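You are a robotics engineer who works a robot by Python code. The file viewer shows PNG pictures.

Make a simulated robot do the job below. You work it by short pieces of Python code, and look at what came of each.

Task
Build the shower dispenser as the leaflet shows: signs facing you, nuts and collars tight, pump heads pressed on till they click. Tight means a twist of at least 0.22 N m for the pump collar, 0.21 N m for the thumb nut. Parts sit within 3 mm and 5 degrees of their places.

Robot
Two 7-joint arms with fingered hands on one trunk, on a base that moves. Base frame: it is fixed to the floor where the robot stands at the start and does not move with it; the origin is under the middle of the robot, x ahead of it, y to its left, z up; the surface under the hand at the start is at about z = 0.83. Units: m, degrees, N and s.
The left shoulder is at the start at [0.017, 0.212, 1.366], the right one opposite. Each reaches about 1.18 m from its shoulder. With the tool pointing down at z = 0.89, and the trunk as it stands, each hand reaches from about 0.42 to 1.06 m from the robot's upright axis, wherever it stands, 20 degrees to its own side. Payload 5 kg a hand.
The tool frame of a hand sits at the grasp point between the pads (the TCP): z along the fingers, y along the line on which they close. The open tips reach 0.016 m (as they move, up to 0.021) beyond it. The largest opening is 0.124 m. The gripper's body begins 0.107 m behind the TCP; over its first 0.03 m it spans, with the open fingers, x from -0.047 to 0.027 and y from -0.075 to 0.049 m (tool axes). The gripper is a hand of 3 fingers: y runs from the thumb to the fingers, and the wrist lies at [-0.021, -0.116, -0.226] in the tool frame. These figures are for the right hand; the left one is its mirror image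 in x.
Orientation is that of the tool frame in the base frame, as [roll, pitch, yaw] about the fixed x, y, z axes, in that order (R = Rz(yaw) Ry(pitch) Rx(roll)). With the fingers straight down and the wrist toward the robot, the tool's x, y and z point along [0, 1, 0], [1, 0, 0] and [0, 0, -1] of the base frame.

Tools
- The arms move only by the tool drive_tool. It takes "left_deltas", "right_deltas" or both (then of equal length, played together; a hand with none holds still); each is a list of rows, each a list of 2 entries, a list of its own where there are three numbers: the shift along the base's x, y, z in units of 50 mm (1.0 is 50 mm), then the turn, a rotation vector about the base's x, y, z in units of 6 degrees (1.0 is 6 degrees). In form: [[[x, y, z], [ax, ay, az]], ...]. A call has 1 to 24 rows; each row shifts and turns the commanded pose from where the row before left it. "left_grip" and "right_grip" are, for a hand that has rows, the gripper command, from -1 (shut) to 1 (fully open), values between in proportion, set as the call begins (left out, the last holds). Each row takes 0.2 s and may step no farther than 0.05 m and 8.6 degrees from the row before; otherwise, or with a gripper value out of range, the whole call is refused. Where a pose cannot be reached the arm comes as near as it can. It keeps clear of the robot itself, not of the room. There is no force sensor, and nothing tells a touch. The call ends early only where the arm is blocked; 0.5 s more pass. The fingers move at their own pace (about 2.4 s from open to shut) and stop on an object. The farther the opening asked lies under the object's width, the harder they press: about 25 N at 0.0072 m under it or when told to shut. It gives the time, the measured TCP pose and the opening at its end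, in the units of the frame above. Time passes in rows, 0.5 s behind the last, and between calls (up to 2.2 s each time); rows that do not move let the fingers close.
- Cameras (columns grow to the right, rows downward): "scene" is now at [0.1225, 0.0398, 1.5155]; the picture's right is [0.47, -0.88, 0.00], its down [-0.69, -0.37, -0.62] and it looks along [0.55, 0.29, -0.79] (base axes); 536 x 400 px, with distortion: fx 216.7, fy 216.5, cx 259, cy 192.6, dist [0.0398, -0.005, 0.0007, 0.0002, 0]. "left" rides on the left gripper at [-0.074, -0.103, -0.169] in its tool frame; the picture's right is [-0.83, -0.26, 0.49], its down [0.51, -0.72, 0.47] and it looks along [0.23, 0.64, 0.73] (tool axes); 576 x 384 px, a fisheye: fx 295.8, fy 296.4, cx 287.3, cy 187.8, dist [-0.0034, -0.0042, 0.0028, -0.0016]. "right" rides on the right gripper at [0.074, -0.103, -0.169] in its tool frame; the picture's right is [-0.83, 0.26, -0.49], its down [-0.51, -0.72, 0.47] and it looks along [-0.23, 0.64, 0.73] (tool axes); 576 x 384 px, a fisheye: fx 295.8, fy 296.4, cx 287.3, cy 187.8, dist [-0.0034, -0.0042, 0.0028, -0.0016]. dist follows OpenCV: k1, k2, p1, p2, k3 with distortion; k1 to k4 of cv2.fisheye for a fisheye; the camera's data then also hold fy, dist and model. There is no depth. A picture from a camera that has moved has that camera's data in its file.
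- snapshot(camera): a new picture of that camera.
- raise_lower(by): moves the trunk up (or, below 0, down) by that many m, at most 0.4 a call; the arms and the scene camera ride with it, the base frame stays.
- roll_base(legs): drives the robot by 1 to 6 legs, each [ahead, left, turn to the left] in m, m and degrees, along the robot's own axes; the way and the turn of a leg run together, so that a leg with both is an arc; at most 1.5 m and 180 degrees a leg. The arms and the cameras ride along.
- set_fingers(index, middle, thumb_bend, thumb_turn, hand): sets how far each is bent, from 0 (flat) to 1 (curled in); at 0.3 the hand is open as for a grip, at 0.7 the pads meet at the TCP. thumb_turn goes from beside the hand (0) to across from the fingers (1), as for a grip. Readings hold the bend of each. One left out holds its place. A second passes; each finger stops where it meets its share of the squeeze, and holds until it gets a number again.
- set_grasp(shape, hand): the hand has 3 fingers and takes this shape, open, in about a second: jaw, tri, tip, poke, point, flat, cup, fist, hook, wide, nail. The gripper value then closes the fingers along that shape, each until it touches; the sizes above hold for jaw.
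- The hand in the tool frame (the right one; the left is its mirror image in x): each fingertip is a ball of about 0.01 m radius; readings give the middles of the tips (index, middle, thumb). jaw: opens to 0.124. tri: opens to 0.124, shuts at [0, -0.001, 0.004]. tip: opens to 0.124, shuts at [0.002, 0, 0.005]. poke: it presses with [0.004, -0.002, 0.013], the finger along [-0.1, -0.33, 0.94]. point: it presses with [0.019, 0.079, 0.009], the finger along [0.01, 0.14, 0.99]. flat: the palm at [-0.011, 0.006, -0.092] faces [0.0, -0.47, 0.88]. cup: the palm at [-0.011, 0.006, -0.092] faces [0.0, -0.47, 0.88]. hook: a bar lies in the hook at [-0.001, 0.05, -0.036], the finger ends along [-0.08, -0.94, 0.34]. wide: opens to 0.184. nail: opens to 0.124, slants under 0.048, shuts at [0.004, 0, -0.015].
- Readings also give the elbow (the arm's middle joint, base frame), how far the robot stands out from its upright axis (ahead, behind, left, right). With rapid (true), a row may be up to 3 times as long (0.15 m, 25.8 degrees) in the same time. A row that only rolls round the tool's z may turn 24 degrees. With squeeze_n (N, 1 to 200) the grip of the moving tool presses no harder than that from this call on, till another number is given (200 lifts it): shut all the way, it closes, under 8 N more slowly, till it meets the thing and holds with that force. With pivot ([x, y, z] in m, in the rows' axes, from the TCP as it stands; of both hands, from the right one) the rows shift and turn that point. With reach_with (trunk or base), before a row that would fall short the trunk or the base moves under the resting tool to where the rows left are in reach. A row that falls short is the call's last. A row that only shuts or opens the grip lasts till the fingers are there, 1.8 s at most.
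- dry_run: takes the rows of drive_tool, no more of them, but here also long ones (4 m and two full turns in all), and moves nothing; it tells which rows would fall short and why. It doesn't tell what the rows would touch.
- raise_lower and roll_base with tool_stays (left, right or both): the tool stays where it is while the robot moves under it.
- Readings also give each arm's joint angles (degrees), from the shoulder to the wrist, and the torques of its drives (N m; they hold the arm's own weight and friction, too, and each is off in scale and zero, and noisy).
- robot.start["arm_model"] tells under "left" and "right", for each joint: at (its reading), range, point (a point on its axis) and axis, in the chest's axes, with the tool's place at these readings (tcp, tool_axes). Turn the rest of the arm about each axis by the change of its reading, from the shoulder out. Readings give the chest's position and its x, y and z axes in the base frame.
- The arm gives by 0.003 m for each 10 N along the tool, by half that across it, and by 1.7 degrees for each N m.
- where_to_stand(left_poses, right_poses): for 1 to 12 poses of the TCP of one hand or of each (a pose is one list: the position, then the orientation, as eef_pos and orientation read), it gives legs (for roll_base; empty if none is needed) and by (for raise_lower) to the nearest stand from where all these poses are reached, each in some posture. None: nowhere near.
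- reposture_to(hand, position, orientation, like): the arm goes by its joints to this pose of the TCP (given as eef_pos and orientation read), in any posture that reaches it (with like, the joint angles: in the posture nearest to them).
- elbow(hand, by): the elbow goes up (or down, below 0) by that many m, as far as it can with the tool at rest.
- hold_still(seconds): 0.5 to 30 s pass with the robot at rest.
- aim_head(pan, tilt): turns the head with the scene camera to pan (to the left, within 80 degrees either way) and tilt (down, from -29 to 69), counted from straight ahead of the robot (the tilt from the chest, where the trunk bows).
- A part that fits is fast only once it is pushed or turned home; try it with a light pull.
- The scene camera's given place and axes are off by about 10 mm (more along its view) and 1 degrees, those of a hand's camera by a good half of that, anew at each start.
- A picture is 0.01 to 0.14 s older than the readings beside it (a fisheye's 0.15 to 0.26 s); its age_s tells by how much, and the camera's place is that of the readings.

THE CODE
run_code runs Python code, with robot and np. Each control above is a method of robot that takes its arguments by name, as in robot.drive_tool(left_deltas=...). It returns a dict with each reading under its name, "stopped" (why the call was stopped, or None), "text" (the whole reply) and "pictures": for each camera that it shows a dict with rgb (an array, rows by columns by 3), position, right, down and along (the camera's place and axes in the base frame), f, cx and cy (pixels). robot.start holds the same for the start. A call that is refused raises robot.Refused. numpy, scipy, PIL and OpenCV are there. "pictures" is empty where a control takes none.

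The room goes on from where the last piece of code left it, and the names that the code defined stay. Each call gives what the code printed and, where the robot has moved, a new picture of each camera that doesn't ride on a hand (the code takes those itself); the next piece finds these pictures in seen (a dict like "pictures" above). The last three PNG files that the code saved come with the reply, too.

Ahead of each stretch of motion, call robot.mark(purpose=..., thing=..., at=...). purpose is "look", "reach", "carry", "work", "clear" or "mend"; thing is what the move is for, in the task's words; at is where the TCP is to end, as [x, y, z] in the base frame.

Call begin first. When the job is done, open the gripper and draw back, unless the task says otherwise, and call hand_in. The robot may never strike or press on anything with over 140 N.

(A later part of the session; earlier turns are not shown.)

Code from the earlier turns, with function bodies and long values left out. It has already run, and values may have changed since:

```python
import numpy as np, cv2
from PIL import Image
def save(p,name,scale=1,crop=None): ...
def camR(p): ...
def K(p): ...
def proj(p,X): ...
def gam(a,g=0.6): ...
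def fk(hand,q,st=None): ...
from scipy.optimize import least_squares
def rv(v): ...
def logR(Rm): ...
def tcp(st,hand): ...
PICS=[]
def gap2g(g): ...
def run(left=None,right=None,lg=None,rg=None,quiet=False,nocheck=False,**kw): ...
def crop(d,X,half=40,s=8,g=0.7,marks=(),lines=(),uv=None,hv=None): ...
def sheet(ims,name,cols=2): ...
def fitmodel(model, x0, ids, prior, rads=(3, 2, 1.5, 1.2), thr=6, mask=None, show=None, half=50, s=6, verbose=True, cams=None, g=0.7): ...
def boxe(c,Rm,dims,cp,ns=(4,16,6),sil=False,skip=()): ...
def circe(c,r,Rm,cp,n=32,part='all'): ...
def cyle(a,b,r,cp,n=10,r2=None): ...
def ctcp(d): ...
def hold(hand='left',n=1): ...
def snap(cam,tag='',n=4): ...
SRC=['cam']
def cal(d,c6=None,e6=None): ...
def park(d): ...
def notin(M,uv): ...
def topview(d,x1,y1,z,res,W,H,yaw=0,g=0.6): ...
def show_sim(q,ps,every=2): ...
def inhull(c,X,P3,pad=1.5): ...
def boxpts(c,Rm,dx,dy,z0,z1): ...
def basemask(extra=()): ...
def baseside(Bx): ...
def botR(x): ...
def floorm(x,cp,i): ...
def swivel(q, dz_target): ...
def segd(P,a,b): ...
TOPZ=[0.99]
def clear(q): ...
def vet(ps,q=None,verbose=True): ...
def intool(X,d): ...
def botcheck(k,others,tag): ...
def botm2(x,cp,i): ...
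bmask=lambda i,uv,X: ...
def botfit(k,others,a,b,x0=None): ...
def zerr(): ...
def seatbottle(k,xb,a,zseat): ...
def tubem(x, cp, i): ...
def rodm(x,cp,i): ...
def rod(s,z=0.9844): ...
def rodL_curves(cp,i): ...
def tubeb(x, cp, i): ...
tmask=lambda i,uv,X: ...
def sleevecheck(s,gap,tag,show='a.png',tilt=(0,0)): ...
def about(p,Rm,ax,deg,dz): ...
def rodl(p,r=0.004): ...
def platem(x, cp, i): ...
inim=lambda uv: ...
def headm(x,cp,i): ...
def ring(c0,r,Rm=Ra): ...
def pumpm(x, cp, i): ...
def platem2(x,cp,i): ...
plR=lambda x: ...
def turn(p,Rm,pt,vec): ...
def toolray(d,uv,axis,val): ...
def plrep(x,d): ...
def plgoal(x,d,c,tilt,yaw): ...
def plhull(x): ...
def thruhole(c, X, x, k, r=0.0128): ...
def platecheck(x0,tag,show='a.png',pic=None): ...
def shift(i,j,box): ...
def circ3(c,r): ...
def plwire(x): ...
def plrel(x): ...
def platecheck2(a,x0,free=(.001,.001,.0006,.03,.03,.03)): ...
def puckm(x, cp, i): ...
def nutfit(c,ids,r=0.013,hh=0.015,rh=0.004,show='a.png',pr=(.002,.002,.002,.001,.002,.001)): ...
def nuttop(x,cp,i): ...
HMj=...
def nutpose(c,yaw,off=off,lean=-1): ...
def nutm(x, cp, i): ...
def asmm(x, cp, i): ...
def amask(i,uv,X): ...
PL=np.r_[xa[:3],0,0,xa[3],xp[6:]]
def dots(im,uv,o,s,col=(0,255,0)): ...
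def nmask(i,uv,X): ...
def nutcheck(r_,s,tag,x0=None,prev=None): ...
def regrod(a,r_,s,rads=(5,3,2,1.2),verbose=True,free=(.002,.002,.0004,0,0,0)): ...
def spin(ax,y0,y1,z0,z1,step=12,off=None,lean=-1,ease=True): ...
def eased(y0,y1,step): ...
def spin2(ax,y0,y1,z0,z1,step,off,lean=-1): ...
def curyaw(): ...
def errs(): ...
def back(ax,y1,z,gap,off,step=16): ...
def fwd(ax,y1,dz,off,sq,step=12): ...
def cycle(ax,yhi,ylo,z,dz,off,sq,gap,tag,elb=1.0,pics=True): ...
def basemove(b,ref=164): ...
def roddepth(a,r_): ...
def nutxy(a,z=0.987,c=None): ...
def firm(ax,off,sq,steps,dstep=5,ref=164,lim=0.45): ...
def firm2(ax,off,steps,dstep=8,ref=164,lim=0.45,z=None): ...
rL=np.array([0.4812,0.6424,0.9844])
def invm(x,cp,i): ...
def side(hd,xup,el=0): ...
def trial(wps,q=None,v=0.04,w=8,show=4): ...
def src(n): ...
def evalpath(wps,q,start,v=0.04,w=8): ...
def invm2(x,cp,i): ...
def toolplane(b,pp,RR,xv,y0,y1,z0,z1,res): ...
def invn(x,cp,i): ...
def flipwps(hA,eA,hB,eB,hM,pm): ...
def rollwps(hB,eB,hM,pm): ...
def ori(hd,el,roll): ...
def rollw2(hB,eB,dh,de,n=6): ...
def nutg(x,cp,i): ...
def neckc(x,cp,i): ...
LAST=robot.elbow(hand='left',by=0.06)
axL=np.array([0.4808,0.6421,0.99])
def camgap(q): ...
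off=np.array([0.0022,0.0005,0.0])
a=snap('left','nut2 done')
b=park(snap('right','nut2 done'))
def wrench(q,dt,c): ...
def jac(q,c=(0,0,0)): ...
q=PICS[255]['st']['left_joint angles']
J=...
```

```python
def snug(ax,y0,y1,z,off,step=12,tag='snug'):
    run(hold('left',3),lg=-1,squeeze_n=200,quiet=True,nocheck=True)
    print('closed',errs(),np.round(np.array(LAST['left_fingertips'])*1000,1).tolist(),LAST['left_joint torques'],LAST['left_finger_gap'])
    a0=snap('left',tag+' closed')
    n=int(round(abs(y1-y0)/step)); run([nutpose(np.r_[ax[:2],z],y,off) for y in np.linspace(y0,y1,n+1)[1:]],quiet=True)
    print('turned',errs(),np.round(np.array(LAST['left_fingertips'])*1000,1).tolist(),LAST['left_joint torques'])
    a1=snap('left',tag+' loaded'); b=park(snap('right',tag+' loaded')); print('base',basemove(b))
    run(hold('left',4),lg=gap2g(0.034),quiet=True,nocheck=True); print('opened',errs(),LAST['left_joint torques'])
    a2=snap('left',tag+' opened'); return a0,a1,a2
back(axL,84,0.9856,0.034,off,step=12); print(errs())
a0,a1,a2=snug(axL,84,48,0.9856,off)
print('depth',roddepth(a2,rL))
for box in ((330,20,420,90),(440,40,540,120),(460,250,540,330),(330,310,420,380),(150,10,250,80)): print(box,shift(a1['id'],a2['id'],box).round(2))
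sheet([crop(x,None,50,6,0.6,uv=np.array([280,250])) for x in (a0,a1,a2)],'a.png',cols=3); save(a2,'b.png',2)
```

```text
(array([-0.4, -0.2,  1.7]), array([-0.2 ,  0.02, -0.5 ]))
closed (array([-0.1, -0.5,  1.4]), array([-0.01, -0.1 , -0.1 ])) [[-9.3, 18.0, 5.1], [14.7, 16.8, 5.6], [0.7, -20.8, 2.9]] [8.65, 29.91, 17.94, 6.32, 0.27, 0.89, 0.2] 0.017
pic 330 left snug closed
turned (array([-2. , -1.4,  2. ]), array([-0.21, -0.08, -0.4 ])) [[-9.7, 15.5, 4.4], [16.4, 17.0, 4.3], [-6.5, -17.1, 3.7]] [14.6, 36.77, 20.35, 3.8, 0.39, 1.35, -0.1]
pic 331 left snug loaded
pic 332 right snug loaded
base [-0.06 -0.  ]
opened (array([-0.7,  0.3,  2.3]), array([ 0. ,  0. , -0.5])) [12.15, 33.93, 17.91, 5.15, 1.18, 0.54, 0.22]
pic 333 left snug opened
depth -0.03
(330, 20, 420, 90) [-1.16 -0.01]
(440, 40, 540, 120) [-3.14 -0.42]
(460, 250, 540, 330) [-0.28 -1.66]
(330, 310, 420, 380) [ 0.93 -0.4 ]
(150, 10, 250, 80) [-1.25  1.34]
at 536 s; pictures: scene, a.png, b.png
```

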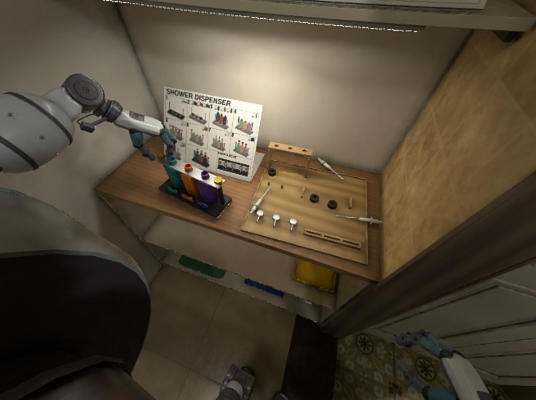

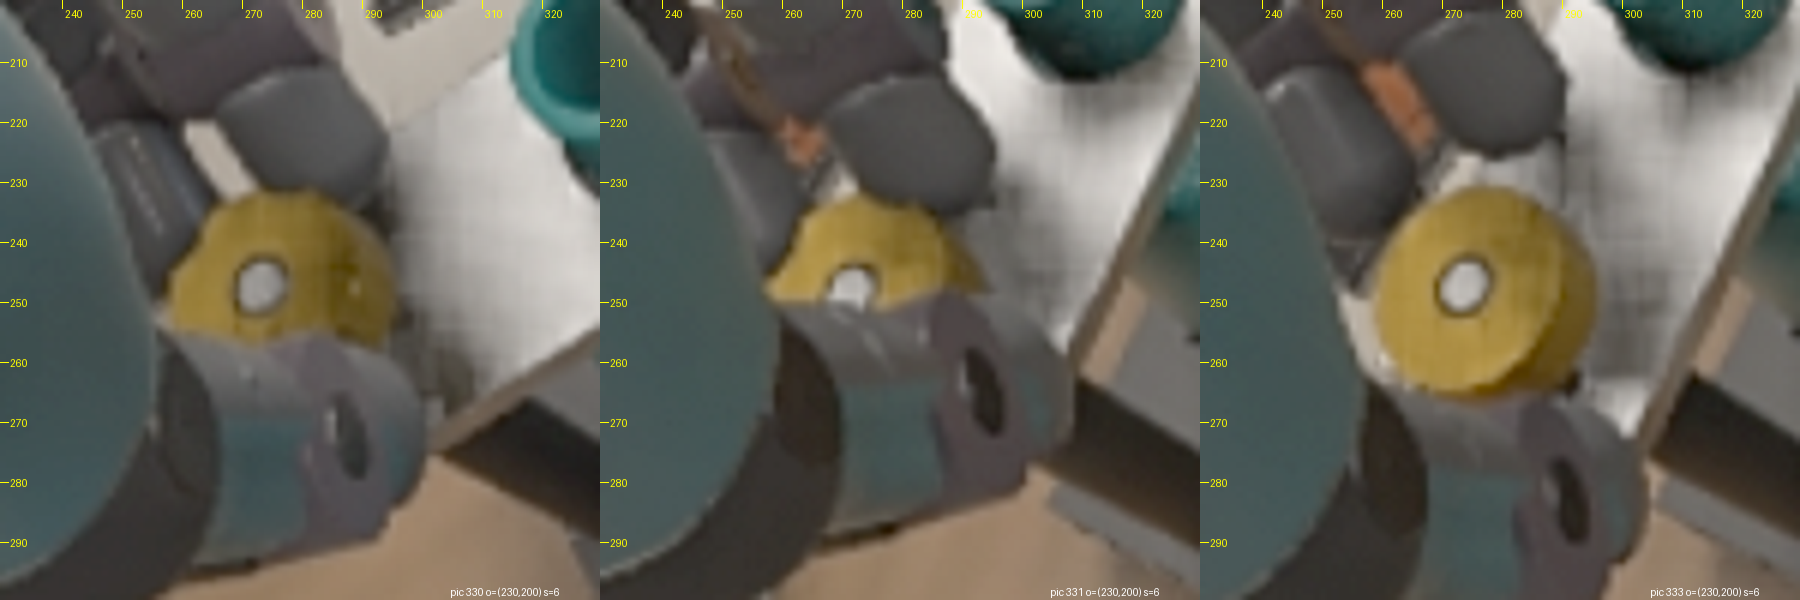

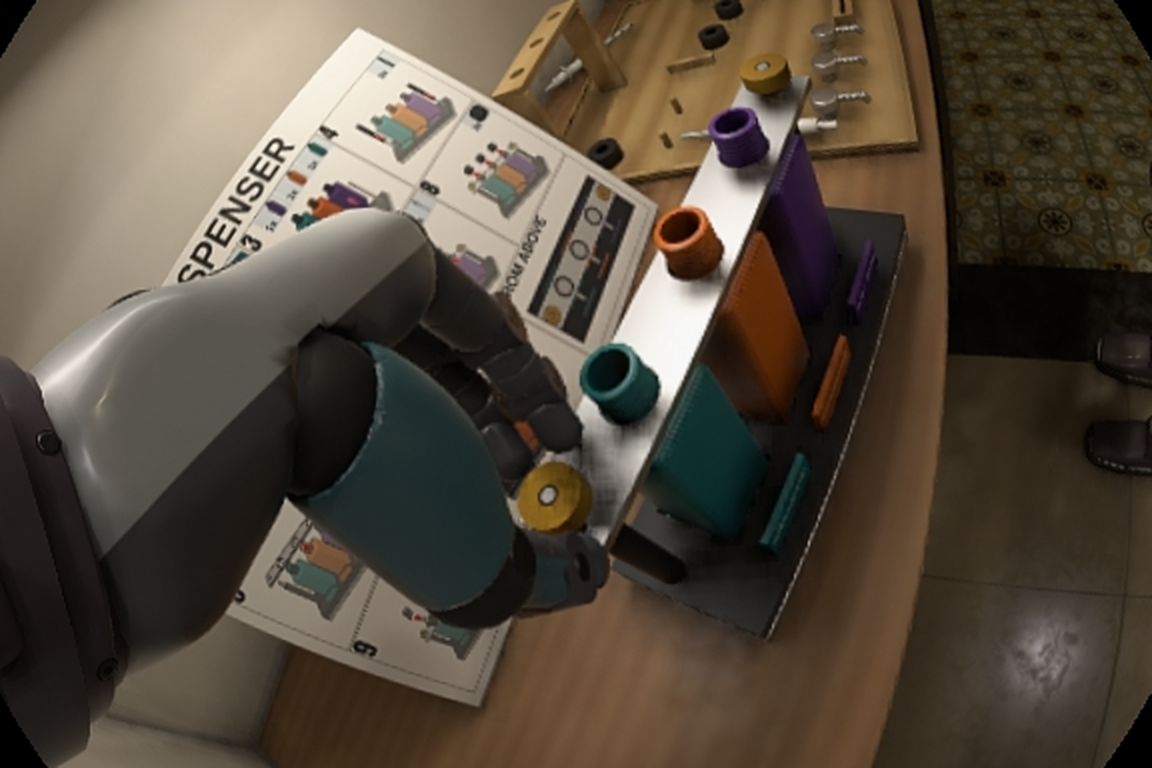

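```python
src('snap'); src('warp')
from scipy.ndimage import map_coordinates, gaussian_filter
def cmdcam(d):
    old=SRC[0]; SRC[0]='cmd'
    try: return cal(d,None,np.zeros(6))
    finally: SRC[0]=old
def rays(c,UV):
    a_=(UV[:,0]-c['cx'])/c['f']; b_=(UV[:,1]-c['cy'])/c['fy']; td=np.hypot(a_,b_)+1e-12; th=td.copy(); d=c['dist']
    for i in range(10): th=td/(1+d[0]*th**2+d[1]*th**4+d[2]*th**6+d[3]*th**8)
    return np.stack([a_/td*np.sin(th),b_/td*np.sin(th),np.cos(th)],1)@camR(c).T
LF0=np.array([0.637,0.37,0.83]); LFu=np.array([0.571,0.78,0.83])-LF0; LFv=np.array([0.786,0.393,1.095])-LF0; LFn=np.cross(LFu,LFv); LFn/=np.linalg.norm(LFn)
def hit(c,UV,kind):
    r=rays(c,UV); o=c['position']; P,n={'floor':(np.zeros(3),np.array([0,0,1.])),'tray':(np.array([0,0,0.842]),np.array([0,0,1.])),'leaf':(LF0,LFn)}[kind]
    return o+r*(((P-o)@n)/(r@n))[:,None]
def asmhull(c):
    P=np.array([[x,y,z] for x,y,z in [(0.41,0.37,0.83),(0.53,0.37,0.83),(0.41,0.67,0.83),(0.53,0.67,0.83),(0.45,0.37,TOPZ[0]+0.01),(0.51,0.37,TOPZ[0]+0.01),(0.45,0.665,TOPZ[0]+0.01),(0.51,0.665,TOPZ[0]+0.01)]])
    Q=np.vstack([np.linspace(p,q,6) for p in P for q in P]); return cv2.convexHull(proj(c,Q).astype(np.float32))
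def okpts(c,UV):
    H=asmhull(c); return notin(HMj,UV)&inim(UV)&np.array([cv2.pointPolygonTest(H,(float(u),float(v)),True)<-7 for u,v in UV])&(np.hypot(UV[:,0]-287,UV[:,1]-188)<290)&((UV[:,0]>305)|(UV[:,1]<95))
def relpose(d0,d1,show=None):
    c0,c1=cmdcam(d0),cmdcam(d1); g0=gaussian_filter(d0['rgb'].astype(np.float32).mean(2),0.7); g1=gaussian_filter(d1['rgb'].astype(np.float32).mean(2),0.7)
    UV=cv2.goodFeaturesToTrack(np.sqrt(g0),900,0.002,7).reshape(-1,2).astype(float); UV=UV[okpts(c0,UV)]
    Xl=hit(c0,UV,'leaf'); st=np.linalg.lstsq(np.c_[LFu,LFv],(Xl-LF0).T,rcond=None)[0].T; Xt=hit(c0,UV,'tray'); u=Xt[:,0]*0.987+Xt[:,1]*0.16; dn=rays(c0,UV)[:,2]<-0.5
    kind=np.where((st>0.03).all(1)&(st<0.97).all(1),'leaf',np.where(dn&(u<0.41),'floor',np.where(dn&(u>0.46)&(u<0.75)&(Xt[:,1]<0.31)&(Xt[:,1]>-0.1),'tray','')))
    Xf=hit(c0,UV,'floor'); kind[(kind=='floor')&(np.abs(Xf[:,1])<0.3)&(Xf[:,0]<0.22)]=''
    g=np.stack(np.meshgrid(np.arange(-5,6),np.arange(-5,6)),-1).reshape(-1,2).astype(float); X=[];Q=[];K_=[]
    for uv,k in zip(UV,kind):
        if not k: continue
        P=hit(c0,uv+g,k); w=proj(c1,P)
        if not okpts(c1,w[[60]])[0]: continue
        t=map_coordinates(g0,[(uv+g)[:,1],(uv+g)[:,0]],order=1); t=(t-t.mean())/t.std()
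        def f(s):
            v=map_coordinates(g1,[w[:,1]+s[1],w[:,0]+s[0]],order=1,mode='nearest'); return (v-v.mean())/(v.std()+1e-6)-t
        s0=min(([i,j] for i in range(-4,5) for j in range(-4,5)),key=lambda s:(f(s)**2).sum()); so=least_squares(f,np.array(s0)+0.01,diff_step=None,x_scale=1,max_nfev=12)
        if (so.fun**2).mean()<0.12: X.append(P[60]); Q.append(w[60]+so.x); K_.append(k)
    X=np.array(X); Q=np.array(Q); pt=d1['cmd']['left'][0]
    def cam(y):
        D=rv(y[3:]); c=dict(c1); c['position']=pt+y[:3]/1000+D@(c1['position']-pt)
        for k in('right','down','along'): c[k]=D@c1[k]
        return c
    so=least_squares(lambda y:(proj(cam(y),X)-Q).ravel()/0.2,np.zeros(6),loss='cauchy'); sd=np.sqrt(np.diag(np.linalg.inv(so.jac.T@so.jac)))
    print(d0['id'],'->',d1['id'],'mm',so.x[:3].round(2),'deg',so.x[3:].round(2),'sd',sd[5].round(3),{k:K_.count(k) for k in set(K_)},'med',(np.median(np.abs(so.fun))*0.2).round(2))
    return so.x
for i,j in ((333,331),(333,330),(333,328),(328,325),(330,325),(330,293),(330,318),(240,239)): 
    try: relpose(PICS[i],PICS[j])
    except Exception as e: print(i,j,e)
```

```text
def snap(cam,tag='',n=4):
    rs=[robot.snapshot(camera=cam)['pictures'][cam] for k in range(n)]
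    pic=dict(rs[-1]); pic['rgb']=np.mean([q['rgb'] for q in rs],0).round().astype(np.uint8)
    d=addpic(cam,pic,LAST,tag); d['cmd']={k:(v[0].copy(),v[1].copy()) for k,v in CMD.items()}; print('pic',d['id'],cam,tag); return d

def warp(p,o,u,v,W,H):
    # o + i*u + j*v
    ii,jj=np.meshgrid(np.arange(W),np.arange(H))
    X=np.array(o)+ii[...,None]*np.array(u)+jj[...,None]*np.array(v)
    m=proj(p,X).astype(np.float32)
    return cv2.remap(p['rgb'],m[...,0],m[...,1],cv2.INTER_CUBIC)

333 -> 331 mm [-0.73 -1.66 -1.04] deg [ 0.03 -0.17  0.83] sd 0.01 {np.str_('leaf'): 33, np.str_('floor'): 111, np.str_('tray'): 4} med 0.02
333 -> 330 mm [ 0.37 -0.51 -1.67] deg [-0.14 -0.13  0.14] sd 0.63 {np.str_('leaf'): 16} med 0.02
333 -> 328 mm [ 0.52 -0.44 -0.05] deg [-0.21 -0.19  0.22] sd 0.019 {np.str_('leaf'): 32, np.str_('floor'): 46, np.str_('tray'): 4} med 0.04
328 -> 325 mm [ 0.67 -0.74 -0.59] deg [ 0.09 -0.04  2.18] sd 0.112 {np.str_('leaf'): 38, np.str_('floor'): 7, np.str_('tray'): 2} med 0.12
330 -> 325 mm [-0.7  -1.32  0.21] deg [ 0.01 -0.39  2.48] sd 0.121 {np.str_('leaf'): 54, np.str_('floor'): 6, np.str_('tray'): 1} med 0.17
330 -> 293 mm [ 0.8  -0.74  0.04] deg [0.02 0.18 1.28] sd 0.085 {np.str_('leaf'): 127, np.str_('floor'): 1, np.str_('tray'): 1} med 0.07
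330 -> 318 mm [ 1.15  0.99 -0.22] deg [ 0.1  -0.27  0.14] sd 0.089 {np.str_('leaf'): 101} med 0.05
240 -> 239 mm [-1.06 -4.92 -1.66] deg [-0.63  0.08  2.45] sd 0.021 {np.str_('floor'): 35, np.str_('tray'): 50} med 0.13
at 536 s; pictures: none, as the robot has not moved
```

```python
def relpose(d0,d1,y0=None,verbose=True):
    c0,c1=cmdcam(d0),cmdcam(d1); g0=gaussian_filter(d0['rgb'].astype(np.float32).mean(2),0.7); g1=gaussian_filter(d1['rgb'].astype(np.float32).mean(2),0.7)
    UV=cv2.goodFeaturesToTrack(np.sqrt(g0),900,0.002,7).reshape(-1,2).astype(float); UV=UV[okpts(c0,UV)]
    Xl=hit(c0,UV,'leaf'); st=np.linalg.lstsq(np.c_[LFu,LFv],(Xl-LF0).T,rcond=None)[0].T; Xt=hit(c0,UV,'tray'); u=Xt[:,0]*0.987+Xt[:,1]*0.16; dn=rays(c0,UV)[:,2]<-0.5
    kind=np.where((st>0.03).all(1)&(st<0.97).all(1),'leaf',np.where(dn&(u<0.41),'floor',np.where(dn&(u>0.46)&(u<0.75)&(Xt[:,1]<0.31)&(Xt[:,1]>-0.1),'tray','')))
    Xf=hit(c0,UV,'floor'); kind[(kind=='floor')&(np.abs(Xf[:,1])<0.3)&(Xf[:,0]<0.22)]=''
    pt=d1['cmd']['left'][0]
    def cam(y):
        D=rv(y[3:6]); c=dict(c1); c['position']=pt+y[:3]/1000+D@(c1['position']-pt)
        for k in('right','down','along'): c[k]=D@c1[k]
        return c
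    y=np.zeros(6) if y0 is None else np.array(y0,float)
    for rad in (14,3,2):
        n=6+rad; g=np.stack(np.meshgrid(np.arange(-n,n+1),np.arange(-n,n+1)),-1).reshape(-1,2).astype(float); X=[];Q=[];K_=[]; c=cam(y)
        for uv,k in zip(UV,kind):
            if not k: continue
            P=hit(c0,uv+g,k); w=proj(c,P).astype(np.float32); m=len(g)//2
            if not okpts(c,w[[m]])[0]: continue
            S=cv2.remap(g1,w[:,0].reshape(2*n+1,-1),w[:,1].reshape(2*n+1,-1),cv2.INTER_CUBIC); T=cv2.getRectSubPix(g0,(13,13),(float(uv[0]),float(uv[1])))
            M=cv2.matchTemplate(S,T,cv2.TM_CCOEFF_NORMED); j,i=np.unravel_index(M.argmax(),M.shape)
            if M[j,i]<0.9 or min(i,j)==0 or max(i,j)==2*rad: continue
            s=np.array([i-rad+0.5*(M[j,i-1]-M[j,i+1])/(M[j,i-1]-2*M[j,i]+M[j,i+1]),j-rad+0.5*(M[j-1,i]-M[j+1,i])/(M[j-1,i]-2*M[j,i]+M[j+1,i])])
            X.append(P[m]); Q.append(proj(c,hit(c0,(uv+s)[None],k))[0]); K_.append(str(k))
        X=np.array(X); Q=np.array(Q); K_=np.array(K_); wt=np.where(K_=='floor',1,0.5)[:,None]
        for fs in ((3,1,0.3) if rad>5 else (0.3,)):
            so=least_squares(lambda y:((proj(cam(y),X)-Q)*wt).ravel()/fs,y,loss='cauchy'); y=so.x
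    sd=np.sqrt(np.diag(np.linalg.inv(so.jac.T@so.jac)))
    if verbose: print(d0['id'],'->',d1['id'],'mm',y[:3].round(2),'deg',y[3:].round(2),'sd',sd[5].round(3),{k:int((K_==k).sum()) for k in set(K_.tolist())},'med',(np.median(np.abs(so.fun))*0.3).round(2))
    return y
for i,j in ((333,331),(333,330),(333,328),(328,325),(330,325),(330,293),(330,318),(240,239),(333,240),(333,260),(328,260),(328,270)): 
    try: relpose(PICS[i],PICS[j])
    except Exception as e: print(i,j,e)
```

```text
333 -> 331 mm [-1.   -1.53 -0.98] deg [ 0.03 -0.18  0.83] sd 0.015 {'leaf': 33, 'floor': 106, 'tray': 3} med 0.03
333 -> 330 mm [35.81 19.32 -4.87] deg [-0.93  1.36 -6.61] sd 1.521 {'leaf': 14, 'floor': 1} med 0.09
333 -> 328 mm [ 0.16 -0.12  0.11] deg [-0.21 -0.21  0.21] sd 0.025 {'leaf': 32, 'floor': 45, 'tray': 3} med 0.04
328 -> 325 mm [-0.37 -1.75 -0.44] deg [ 0.22 -0.13  2.45] sd 0.14 {'leaf': 50, 'floor': 6, 'tray': 4} med 0.04
330 -> 325 mm [-0.28 -1.23  0.19] deg [ 0.   -0.35  2.44] sd 0.137 {'leaf': 118, 'floor': 6, 'tray': 2} med 0.02
330 -> 293 mm [ 0.76 -0.85  0.02] deg [0.05 0.16 1.3 ] sd 0.194 {'leaf': 123, 'floor': 1} med 0.02
330 -> 318 mm [ 1.11  0.9  -0.24] deg [ 0.12 -0.29  0.16] sd 0.225 {'leaf': 98} med 0.03
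240 -> 239 mm [-2.4  -4.15 -0.38] deg [-0.63  0.02  2.47] sd 0.013 {'floor': 191, 'tray': 53} med 0.04
333 -> 240 mm [ 2.16 -0.01  1.72] deg [ 0.24 -0.11  0.24] sd 0.035 {'floor': 85, 'tray': 1} med 0.05
333 -> 260 mm [-0.54 -2.86 -1.49] deg [-0.28 -0.02  0.3 ] sd 0.047 {'leaf': 25, 'floor': 29} med 0.03
328 -> 260 mm [-0.77 -2.66 -1.14] deg [-0.06  0.21  0.11] sd 0.066 {'leaf': 59, 'floor': 24} med 0.03
328 -> 270 mm [ 0.53 -1.83 -1.07] deg [0.18 0.25 0.01] sd 0.132 {'leaf': 16, 'floor': 11, 'tray': 4} med 0.05
at 536 s; pictures: none, as the robot has not moved
```

```python
for i in (293,325,328,330,331,333,239,240,260):
    d=PICS[i]; pc,Rc=ctcp(d); pe,Re=tcp(d['st'],'left'); pm,Rm_=d['cmd']['left']
    print(i,d.get('age_s'),d['st']['clock'],'cam-cmd',logR(Rc@Rm_.T).round(2),'eef-cmd',logR(Re@Rm_.T).round(2),'fk-cmd',logR(fk('left',d['st']['left_joint angles'],d['st'])[1]@Rm_.T).round(2))
def ovl(d):
    c=cmdcam(d); im=Image.fromarray(gam(d['rgb'],0.6)).resize((576*2,384*2),Image.BICUBIC).crop((500,0,1152,768))
    X=np.vstack([l[0][l[2]] for l in boxe(PL[:3]-[0,0,0.002],plR(PL),[PL[6],PL[7],0.004],c['position'],ns=(10,40,2),sil=True)]+[np.linspace(LF0,LF0+LFu,30),np.linspace(LF0,LF0+LFv,30)])
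    return dots(im,proj(c,X),(250,0),2,(255,0,0))
sheet([ovl(PICS[i]) for i in (325,330,331)],'a.png',cols=3)
```

```text
293 0.177 424.3 cam-cmd [ 0.23  0.17 -0.25] eef-cmd [ 0.19  0.12 -0.4 ] fk-cmd [ 0.18  0.22 -0.33]
325 0.188 526.0 cam-cmd [-0.07 -0.35  0.31] eef-cmd [-0.2  -0.36  0.3 ] fk-cmd [-0.08 -0.44  0.3 ]
328 0.175 529.9 cam-cmd [-0.22 -0.2  -0.19] eef-cmd [-0.19 -0.12 -0.1 ] fk-cmd [-0.15 -0.11 -0.24]
330 0.161 532.8 cam-cmd [-0.08  0.01 -0.19] eef-cmd [-0.01 -0.1  -0.1 ] fk-cmd [-0.06  0.04 -0.18]
331 0.179 533.9 cam-cmd [-0.08 -0.14 -0.45] eef-cmd [-0.21 -0.08 -0.4 ] fk-cmd [-0.11 -0.18 -0.41]
333 0.165 536.4 cam-cmd [ 0.01  0.07 -0.38] eef-cmd [ 0.   0.  -0.5] fk-cmd [ 0.01  0.09 -0.43]
239 0.187 327.7 cam-cmd [ 0.04 -0.16  0.48] eef-cmd [-0.01 -0.14  0.5 ] fk-cmd [ 0.06 -0.16  0.42]
240 0.173 329.9 cam-cmd [ 0.1  -0.07 -0.12] eef-cmd [ 0.15  0.   -0.06] fk-cmd [ 0.08 -0.05 -0.07]
260 0.171 363.3 cam-cmd [-0.18  0.05 -0.05] eef-cmd [-0.25  0.17  0.  ] fk-cmd [-0.22  0.05 -0.09]
at 536 s; pictures: a.png
```

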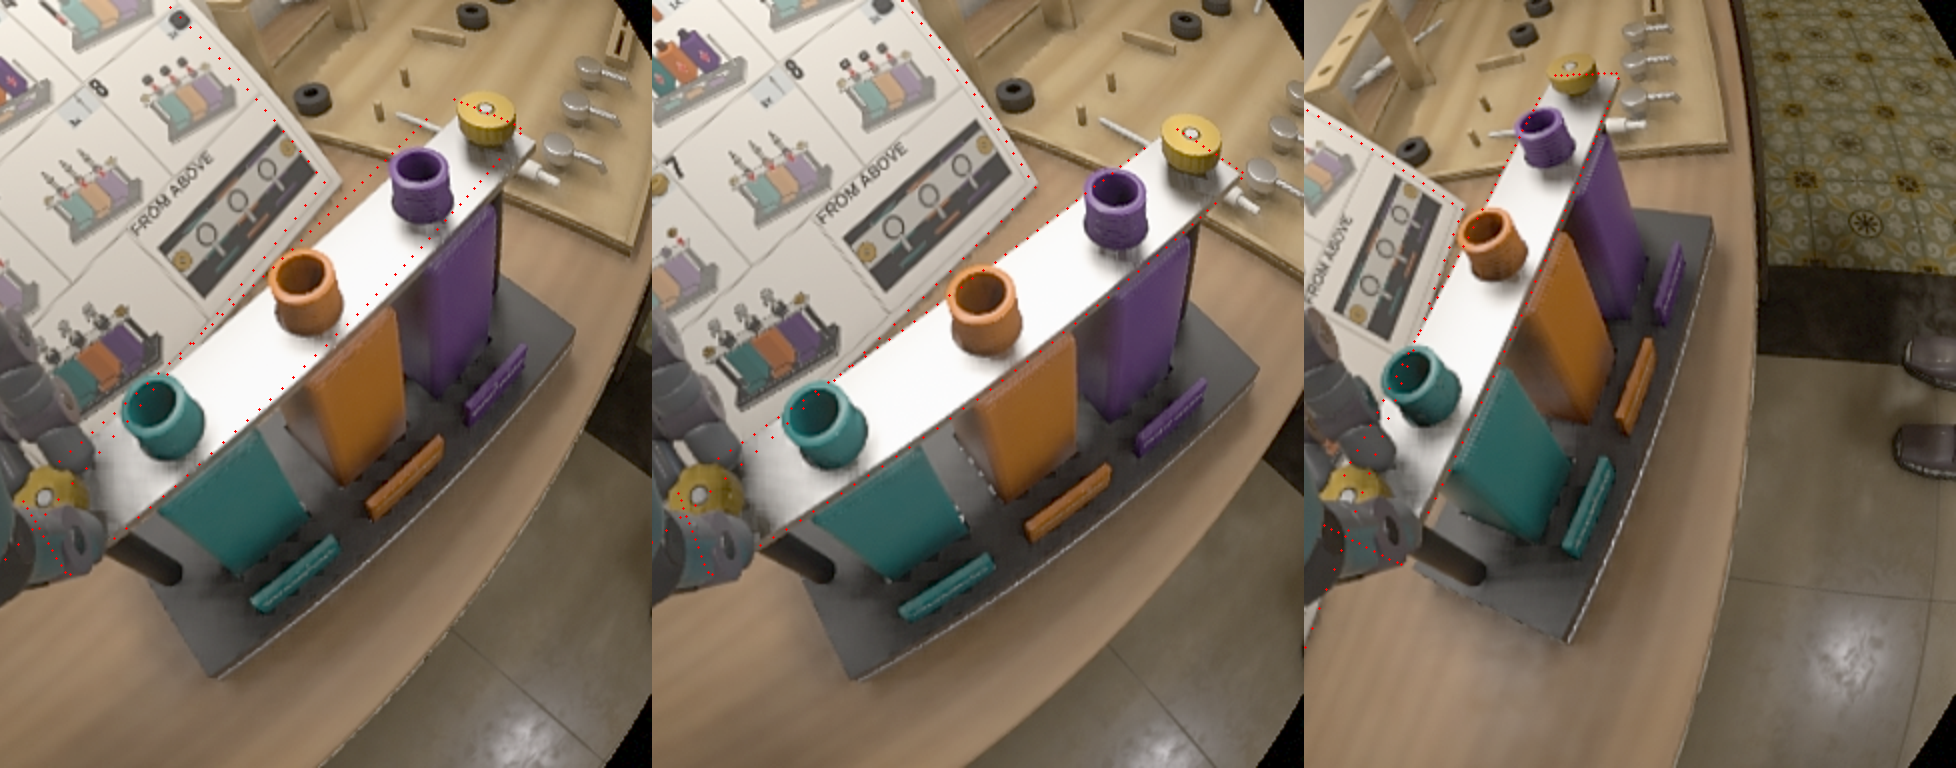

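```python
P1=np.array([0.56,0.28,0.848])
ims=[]
for i in (257,270,286,240,242,103):
    d=PICS[i]; c=cal(d); print(i,c['position'].round(3),proj(c,P1).round())
    ims.append(topview(d,0.68,0.35,0.846,0.00035,430,640,g=0.7))
sheet(ims,'a.png',cols=3)
```

```text
257 [0.368 0.451 1.171] [464. 130.]
270 [0.35  0.484 1.201] [423. 129.]
286 [0.448 0.383 1.193] [551. 256.]
240 [0.345 0.424 1.208] [325. 209.]
242 [0.706 0.007 1.06 ] [428. 617.]
103 [0.56  0.15  1.143] [323. 392.]
at 536 s; pictures: a.png
```

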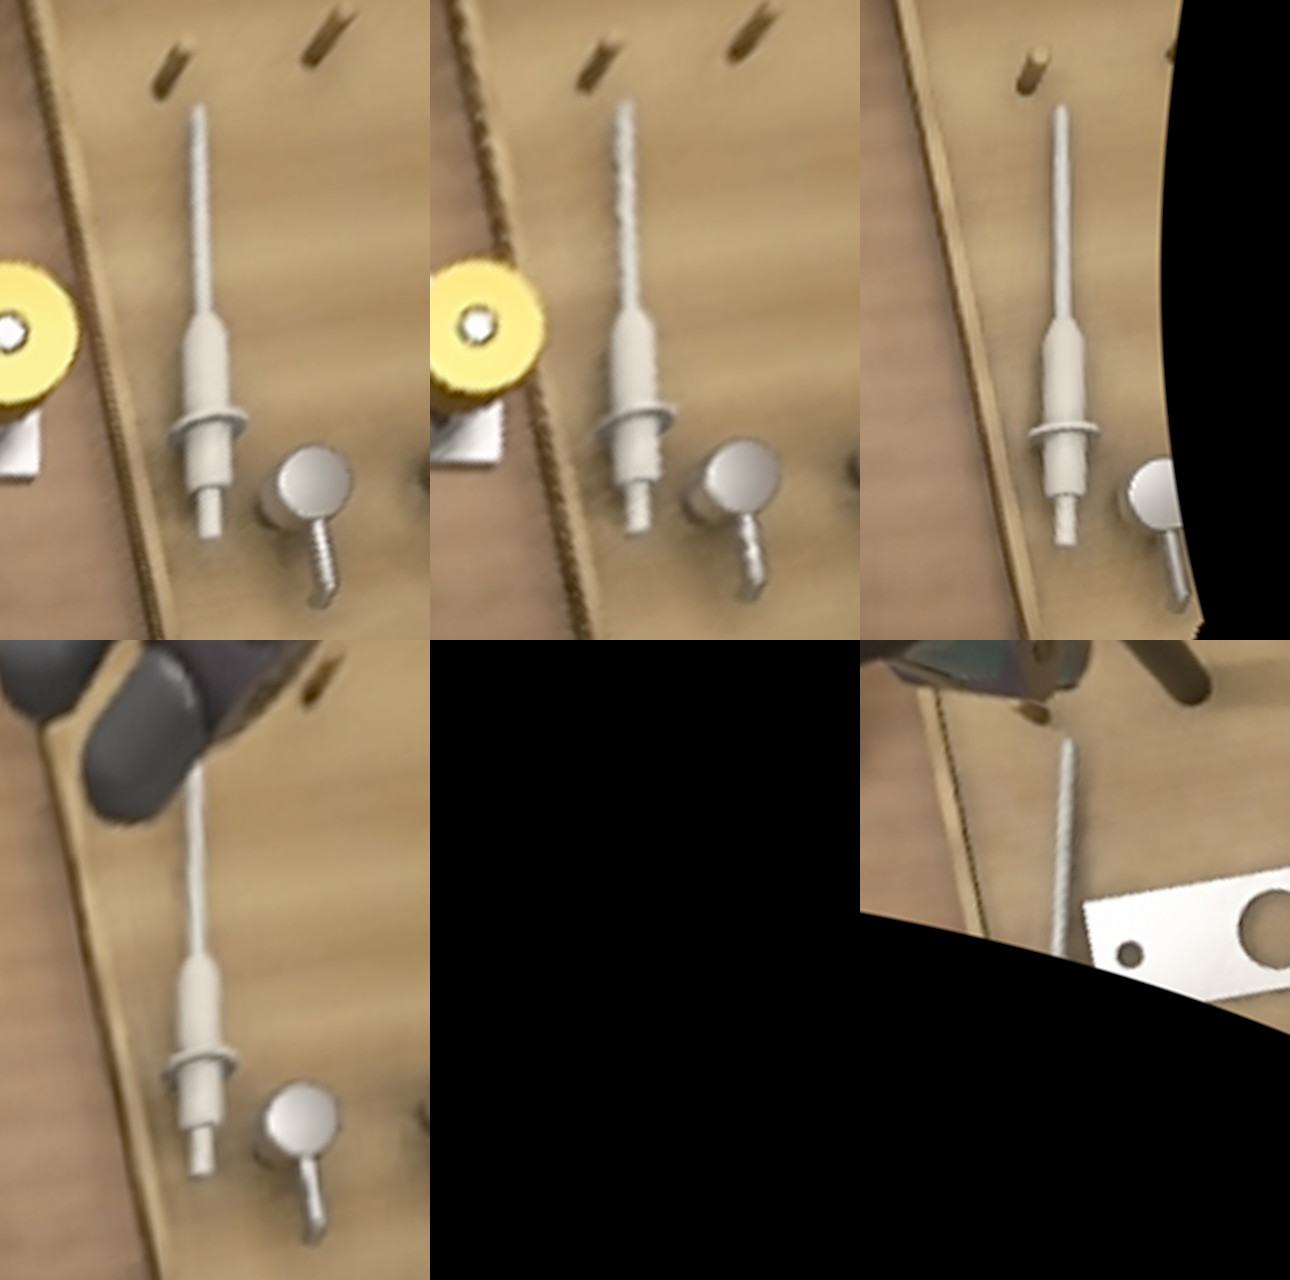

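```python
P2=np.array([0.66,-0.07,0.846]); P3=np.array([0.85,0.09,0.846])
def vis(P):
    L=[]
    for i,d in (PICS.items() if isinstance(PICS,dict) else enumerate(PICS)):
        if d['cam']!='left': continue
        c=cal(d); uv=proj(c,P)
        if inim(uv[None])[0] and notin(HMj,uv[None])[0] and np.hypot(uv[0]-287,uv[1]-188)<270: L.append((round(float(np.linalg.norm(c['position']-P)),3),i,uv.round().tolist()))
    return sorted(L)[:10]
print(vis(P2)); print(vis(P3))
sheet([topview(PICS[i],0.76,0.04,0.846,0.0004,560,400,g=0.7) for _,i,_ in vis(P2)[:6]],'a.png',cols=3)
sheet([topview(PICS[i],0.94,0.2,0.846,0.0004,560,400,g=0.7) for _,i,_ in vis(P3)[:6]],'b.png',cols=3)
```

```text
[(0.2, 244, [546.0, 231.0]), (0.232, 242, [532.0, 248.0]), (0.24, 145, [453.0, 91.0]), (0.245, 141, [474.0, 75.0]), (0.245, 146, [470.0, 73.0]), (0.246, 139, [473.0, 80.0]), (0.252, 143, [474.0, 86.0]), (0.255, 137, [475.0, 89.0]), (0.264, 135, [475.0, 99.0]), (0.269, 148, [474.0, 105.0])]
[(0.244, 244, [215.0, 377.0]), (0.271, 242, [242.0, 375.0]), (0.381, 71, [249.0, 319.0]), (0.381, 73, [249.0, 319.0]), (0.385, 63, [283.0, 236.0]), (0.385, 64, [283.0, 237.0]), (0.391, 141, [273.0, 48.0]), (0.392, 105, [377.0, 95.0]), (0.392, 139, [274.0, 51.0]), (0.394, 146, [272.0, 48.0])]
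at 536 s; pictures: a.png, b.png
```

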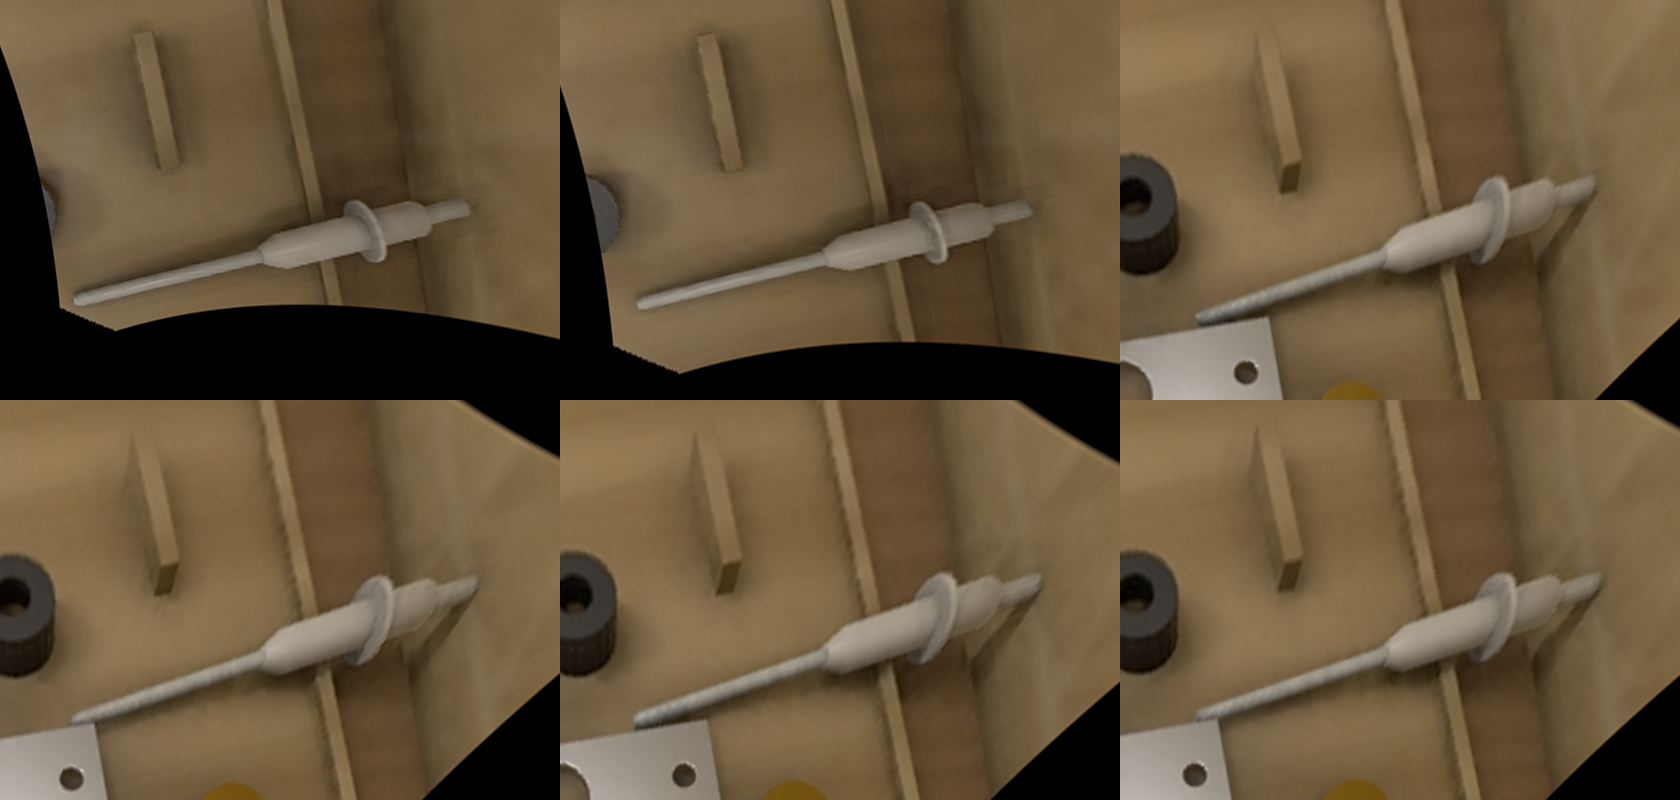

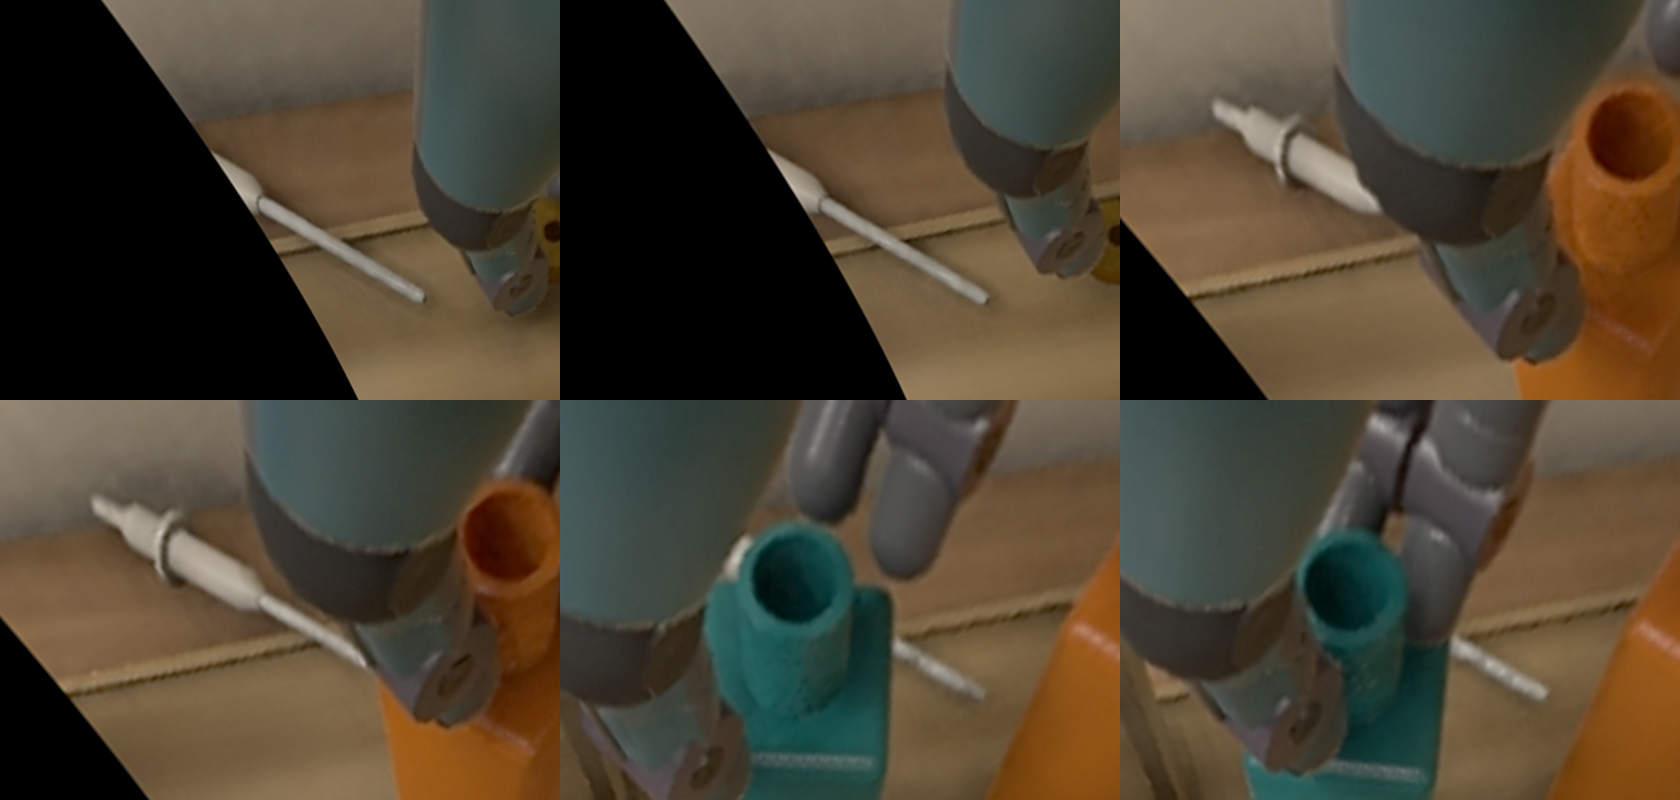

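```python
PD=dict(tip=-0.113,joint=-0.039,cone=-0.0295,fl=0.0012,top=0.022,stem=0.0405,rt=0.003,rb=0.00735,rf=0.01225,rs=0.0038)
def pax(x): return np.array([np.cos(np.radians(x[3]))*np.cos(np.radians(x[4])),np.sin(np.radians(x[3]))*np.cos(np.radians(x[4])),np.sin(np.radians(x[4]))])
def pumpcurves(f,n,cp,D=None):
    D=D or PD; e=np.cross(n,[0.3,0.5,0.81]); e/=np.linalg.norm(e); Rm=np.stack([e,np.cross(n,e),n],1); P=lambda s:f+n*s
    L=cyle(P(D['tip']+0.004),P(D['joint']-0.002),D['rt'],cp,20)+cyle(P(D['joint']),P(D['cone']),D['rt']+0.0005,cp,4,r2=D['rb'])+cyle(P(D['cone']),P(-0.008),D['rb'],cp,8)+cyle(P(0.008),P(D['top']),D['rb'],cp,5)+cyle(P(D['top']+0.005),P(D['stem']),D['rs'],cp,5)
    up=(cp-f)@n>0
    X,T,v=circe(P(D['fl'] if up else -D['fl']),D['rf'],Rm,cp,28,'near'); L.append((X,T,v))
    X,T,v=circe(P(-D['fl'] if up else D['fl']),D['rf'],Rm,cp,28,'near'); L.append((X,T,v))
    L.append(circe(P(D['stem']),D['rs'],Rm,cp,10,'far' if (cp-P(D['stem']))@n>0 else 'near')); L.append(circe(P(D['tip']),D['rt']*0.75,Rm,cp,10,'far' if (cp-P(D['tip']))@n<0 else 'near'))
    return L
def pumpm(x,cp,i): return pumpcurves(np.array(x[:3]),pax(x),cp)
def pumpd(x,cp,i): return pumpcurves(np.array(x[:3]),pax(x),cp,dict(PD,tip=x[5],stem=x[6],rt=x[7],rb=x[8],rf=x[9],rs=x[10],joint=x[11],cone=x[12]))
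mk=lambda i,uv,X:inim(uv)&notin(HMj,uv)
x0=np.r_[0.5295,0.279,0.850,180,4.7]
u1=fitmodel(pumpm,x0,[257,270,286],[.003,.003,0.002,3,0.5],rads=(4,3,2,1.5),thr=4,mask=mk,show=True,half=(60,50),s=5); ims=fitmodel.ims
x0=np.r_[0.6675,-0.103,0.851,-76,5]
u2=fitmodel(pumpm,x0,[244,242,145,141],[.003,.003,0.003,3,2],rads=(5,3,2,1.5),thr=4,mask=mk,show=True,half=(70,70),s=4); ims+=fitmodel.ims[:3]
u2d=fitmodel(pumpd,np.r_[u2,[PD[k] for k in('tip','stem','rt','rb','rf','rs','joint','cone')]],[244,242,145,141],[.003,.003,0.003,3,2,.002,.002,.001,.001,.001,.001,.002,.002],rads=(2,1.5,1),thr=4,mask=mk)
sheet(ims,'a.png',cols=3)
sheet([crop(PICS[i],np.array([0.865,0.105,0.843]),55,5,0.7) for i in (270,105,131,133,109,179)],'b.png',cols=3)
```

```text
fit [  0.5286   0.2784   0.8462 181.0684   0.837 ] 
 sd [0.0003 0.0003 0.0006 0.1827 0.3432] n [113, 109, 112] med px 0.52
fit [  0.6679  -0.1044   0.8486 -74.6604   4.7595] 
 sd [0.0001 0.0001 0.0001 0.0519 0.088 ] n [105, 111, 90, 94] med px 0.39
fit [  0.6679  -0.1048   0.8494 -74.9467   4.5247  -0.1142   0.0369   0.002    0.0069   0.0118   0.0033  -0.0425  -0.0327] 
 sd [0.0001 0.0002 0.0001 0.0463 0.0773 0.0003 0.0003 0.     0.0001 0.0002 0.0001 0.0005 0.0005] n [84, 106, 110, 115] med px 0.27
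at 536 s; pictures: a.png, b.png
```

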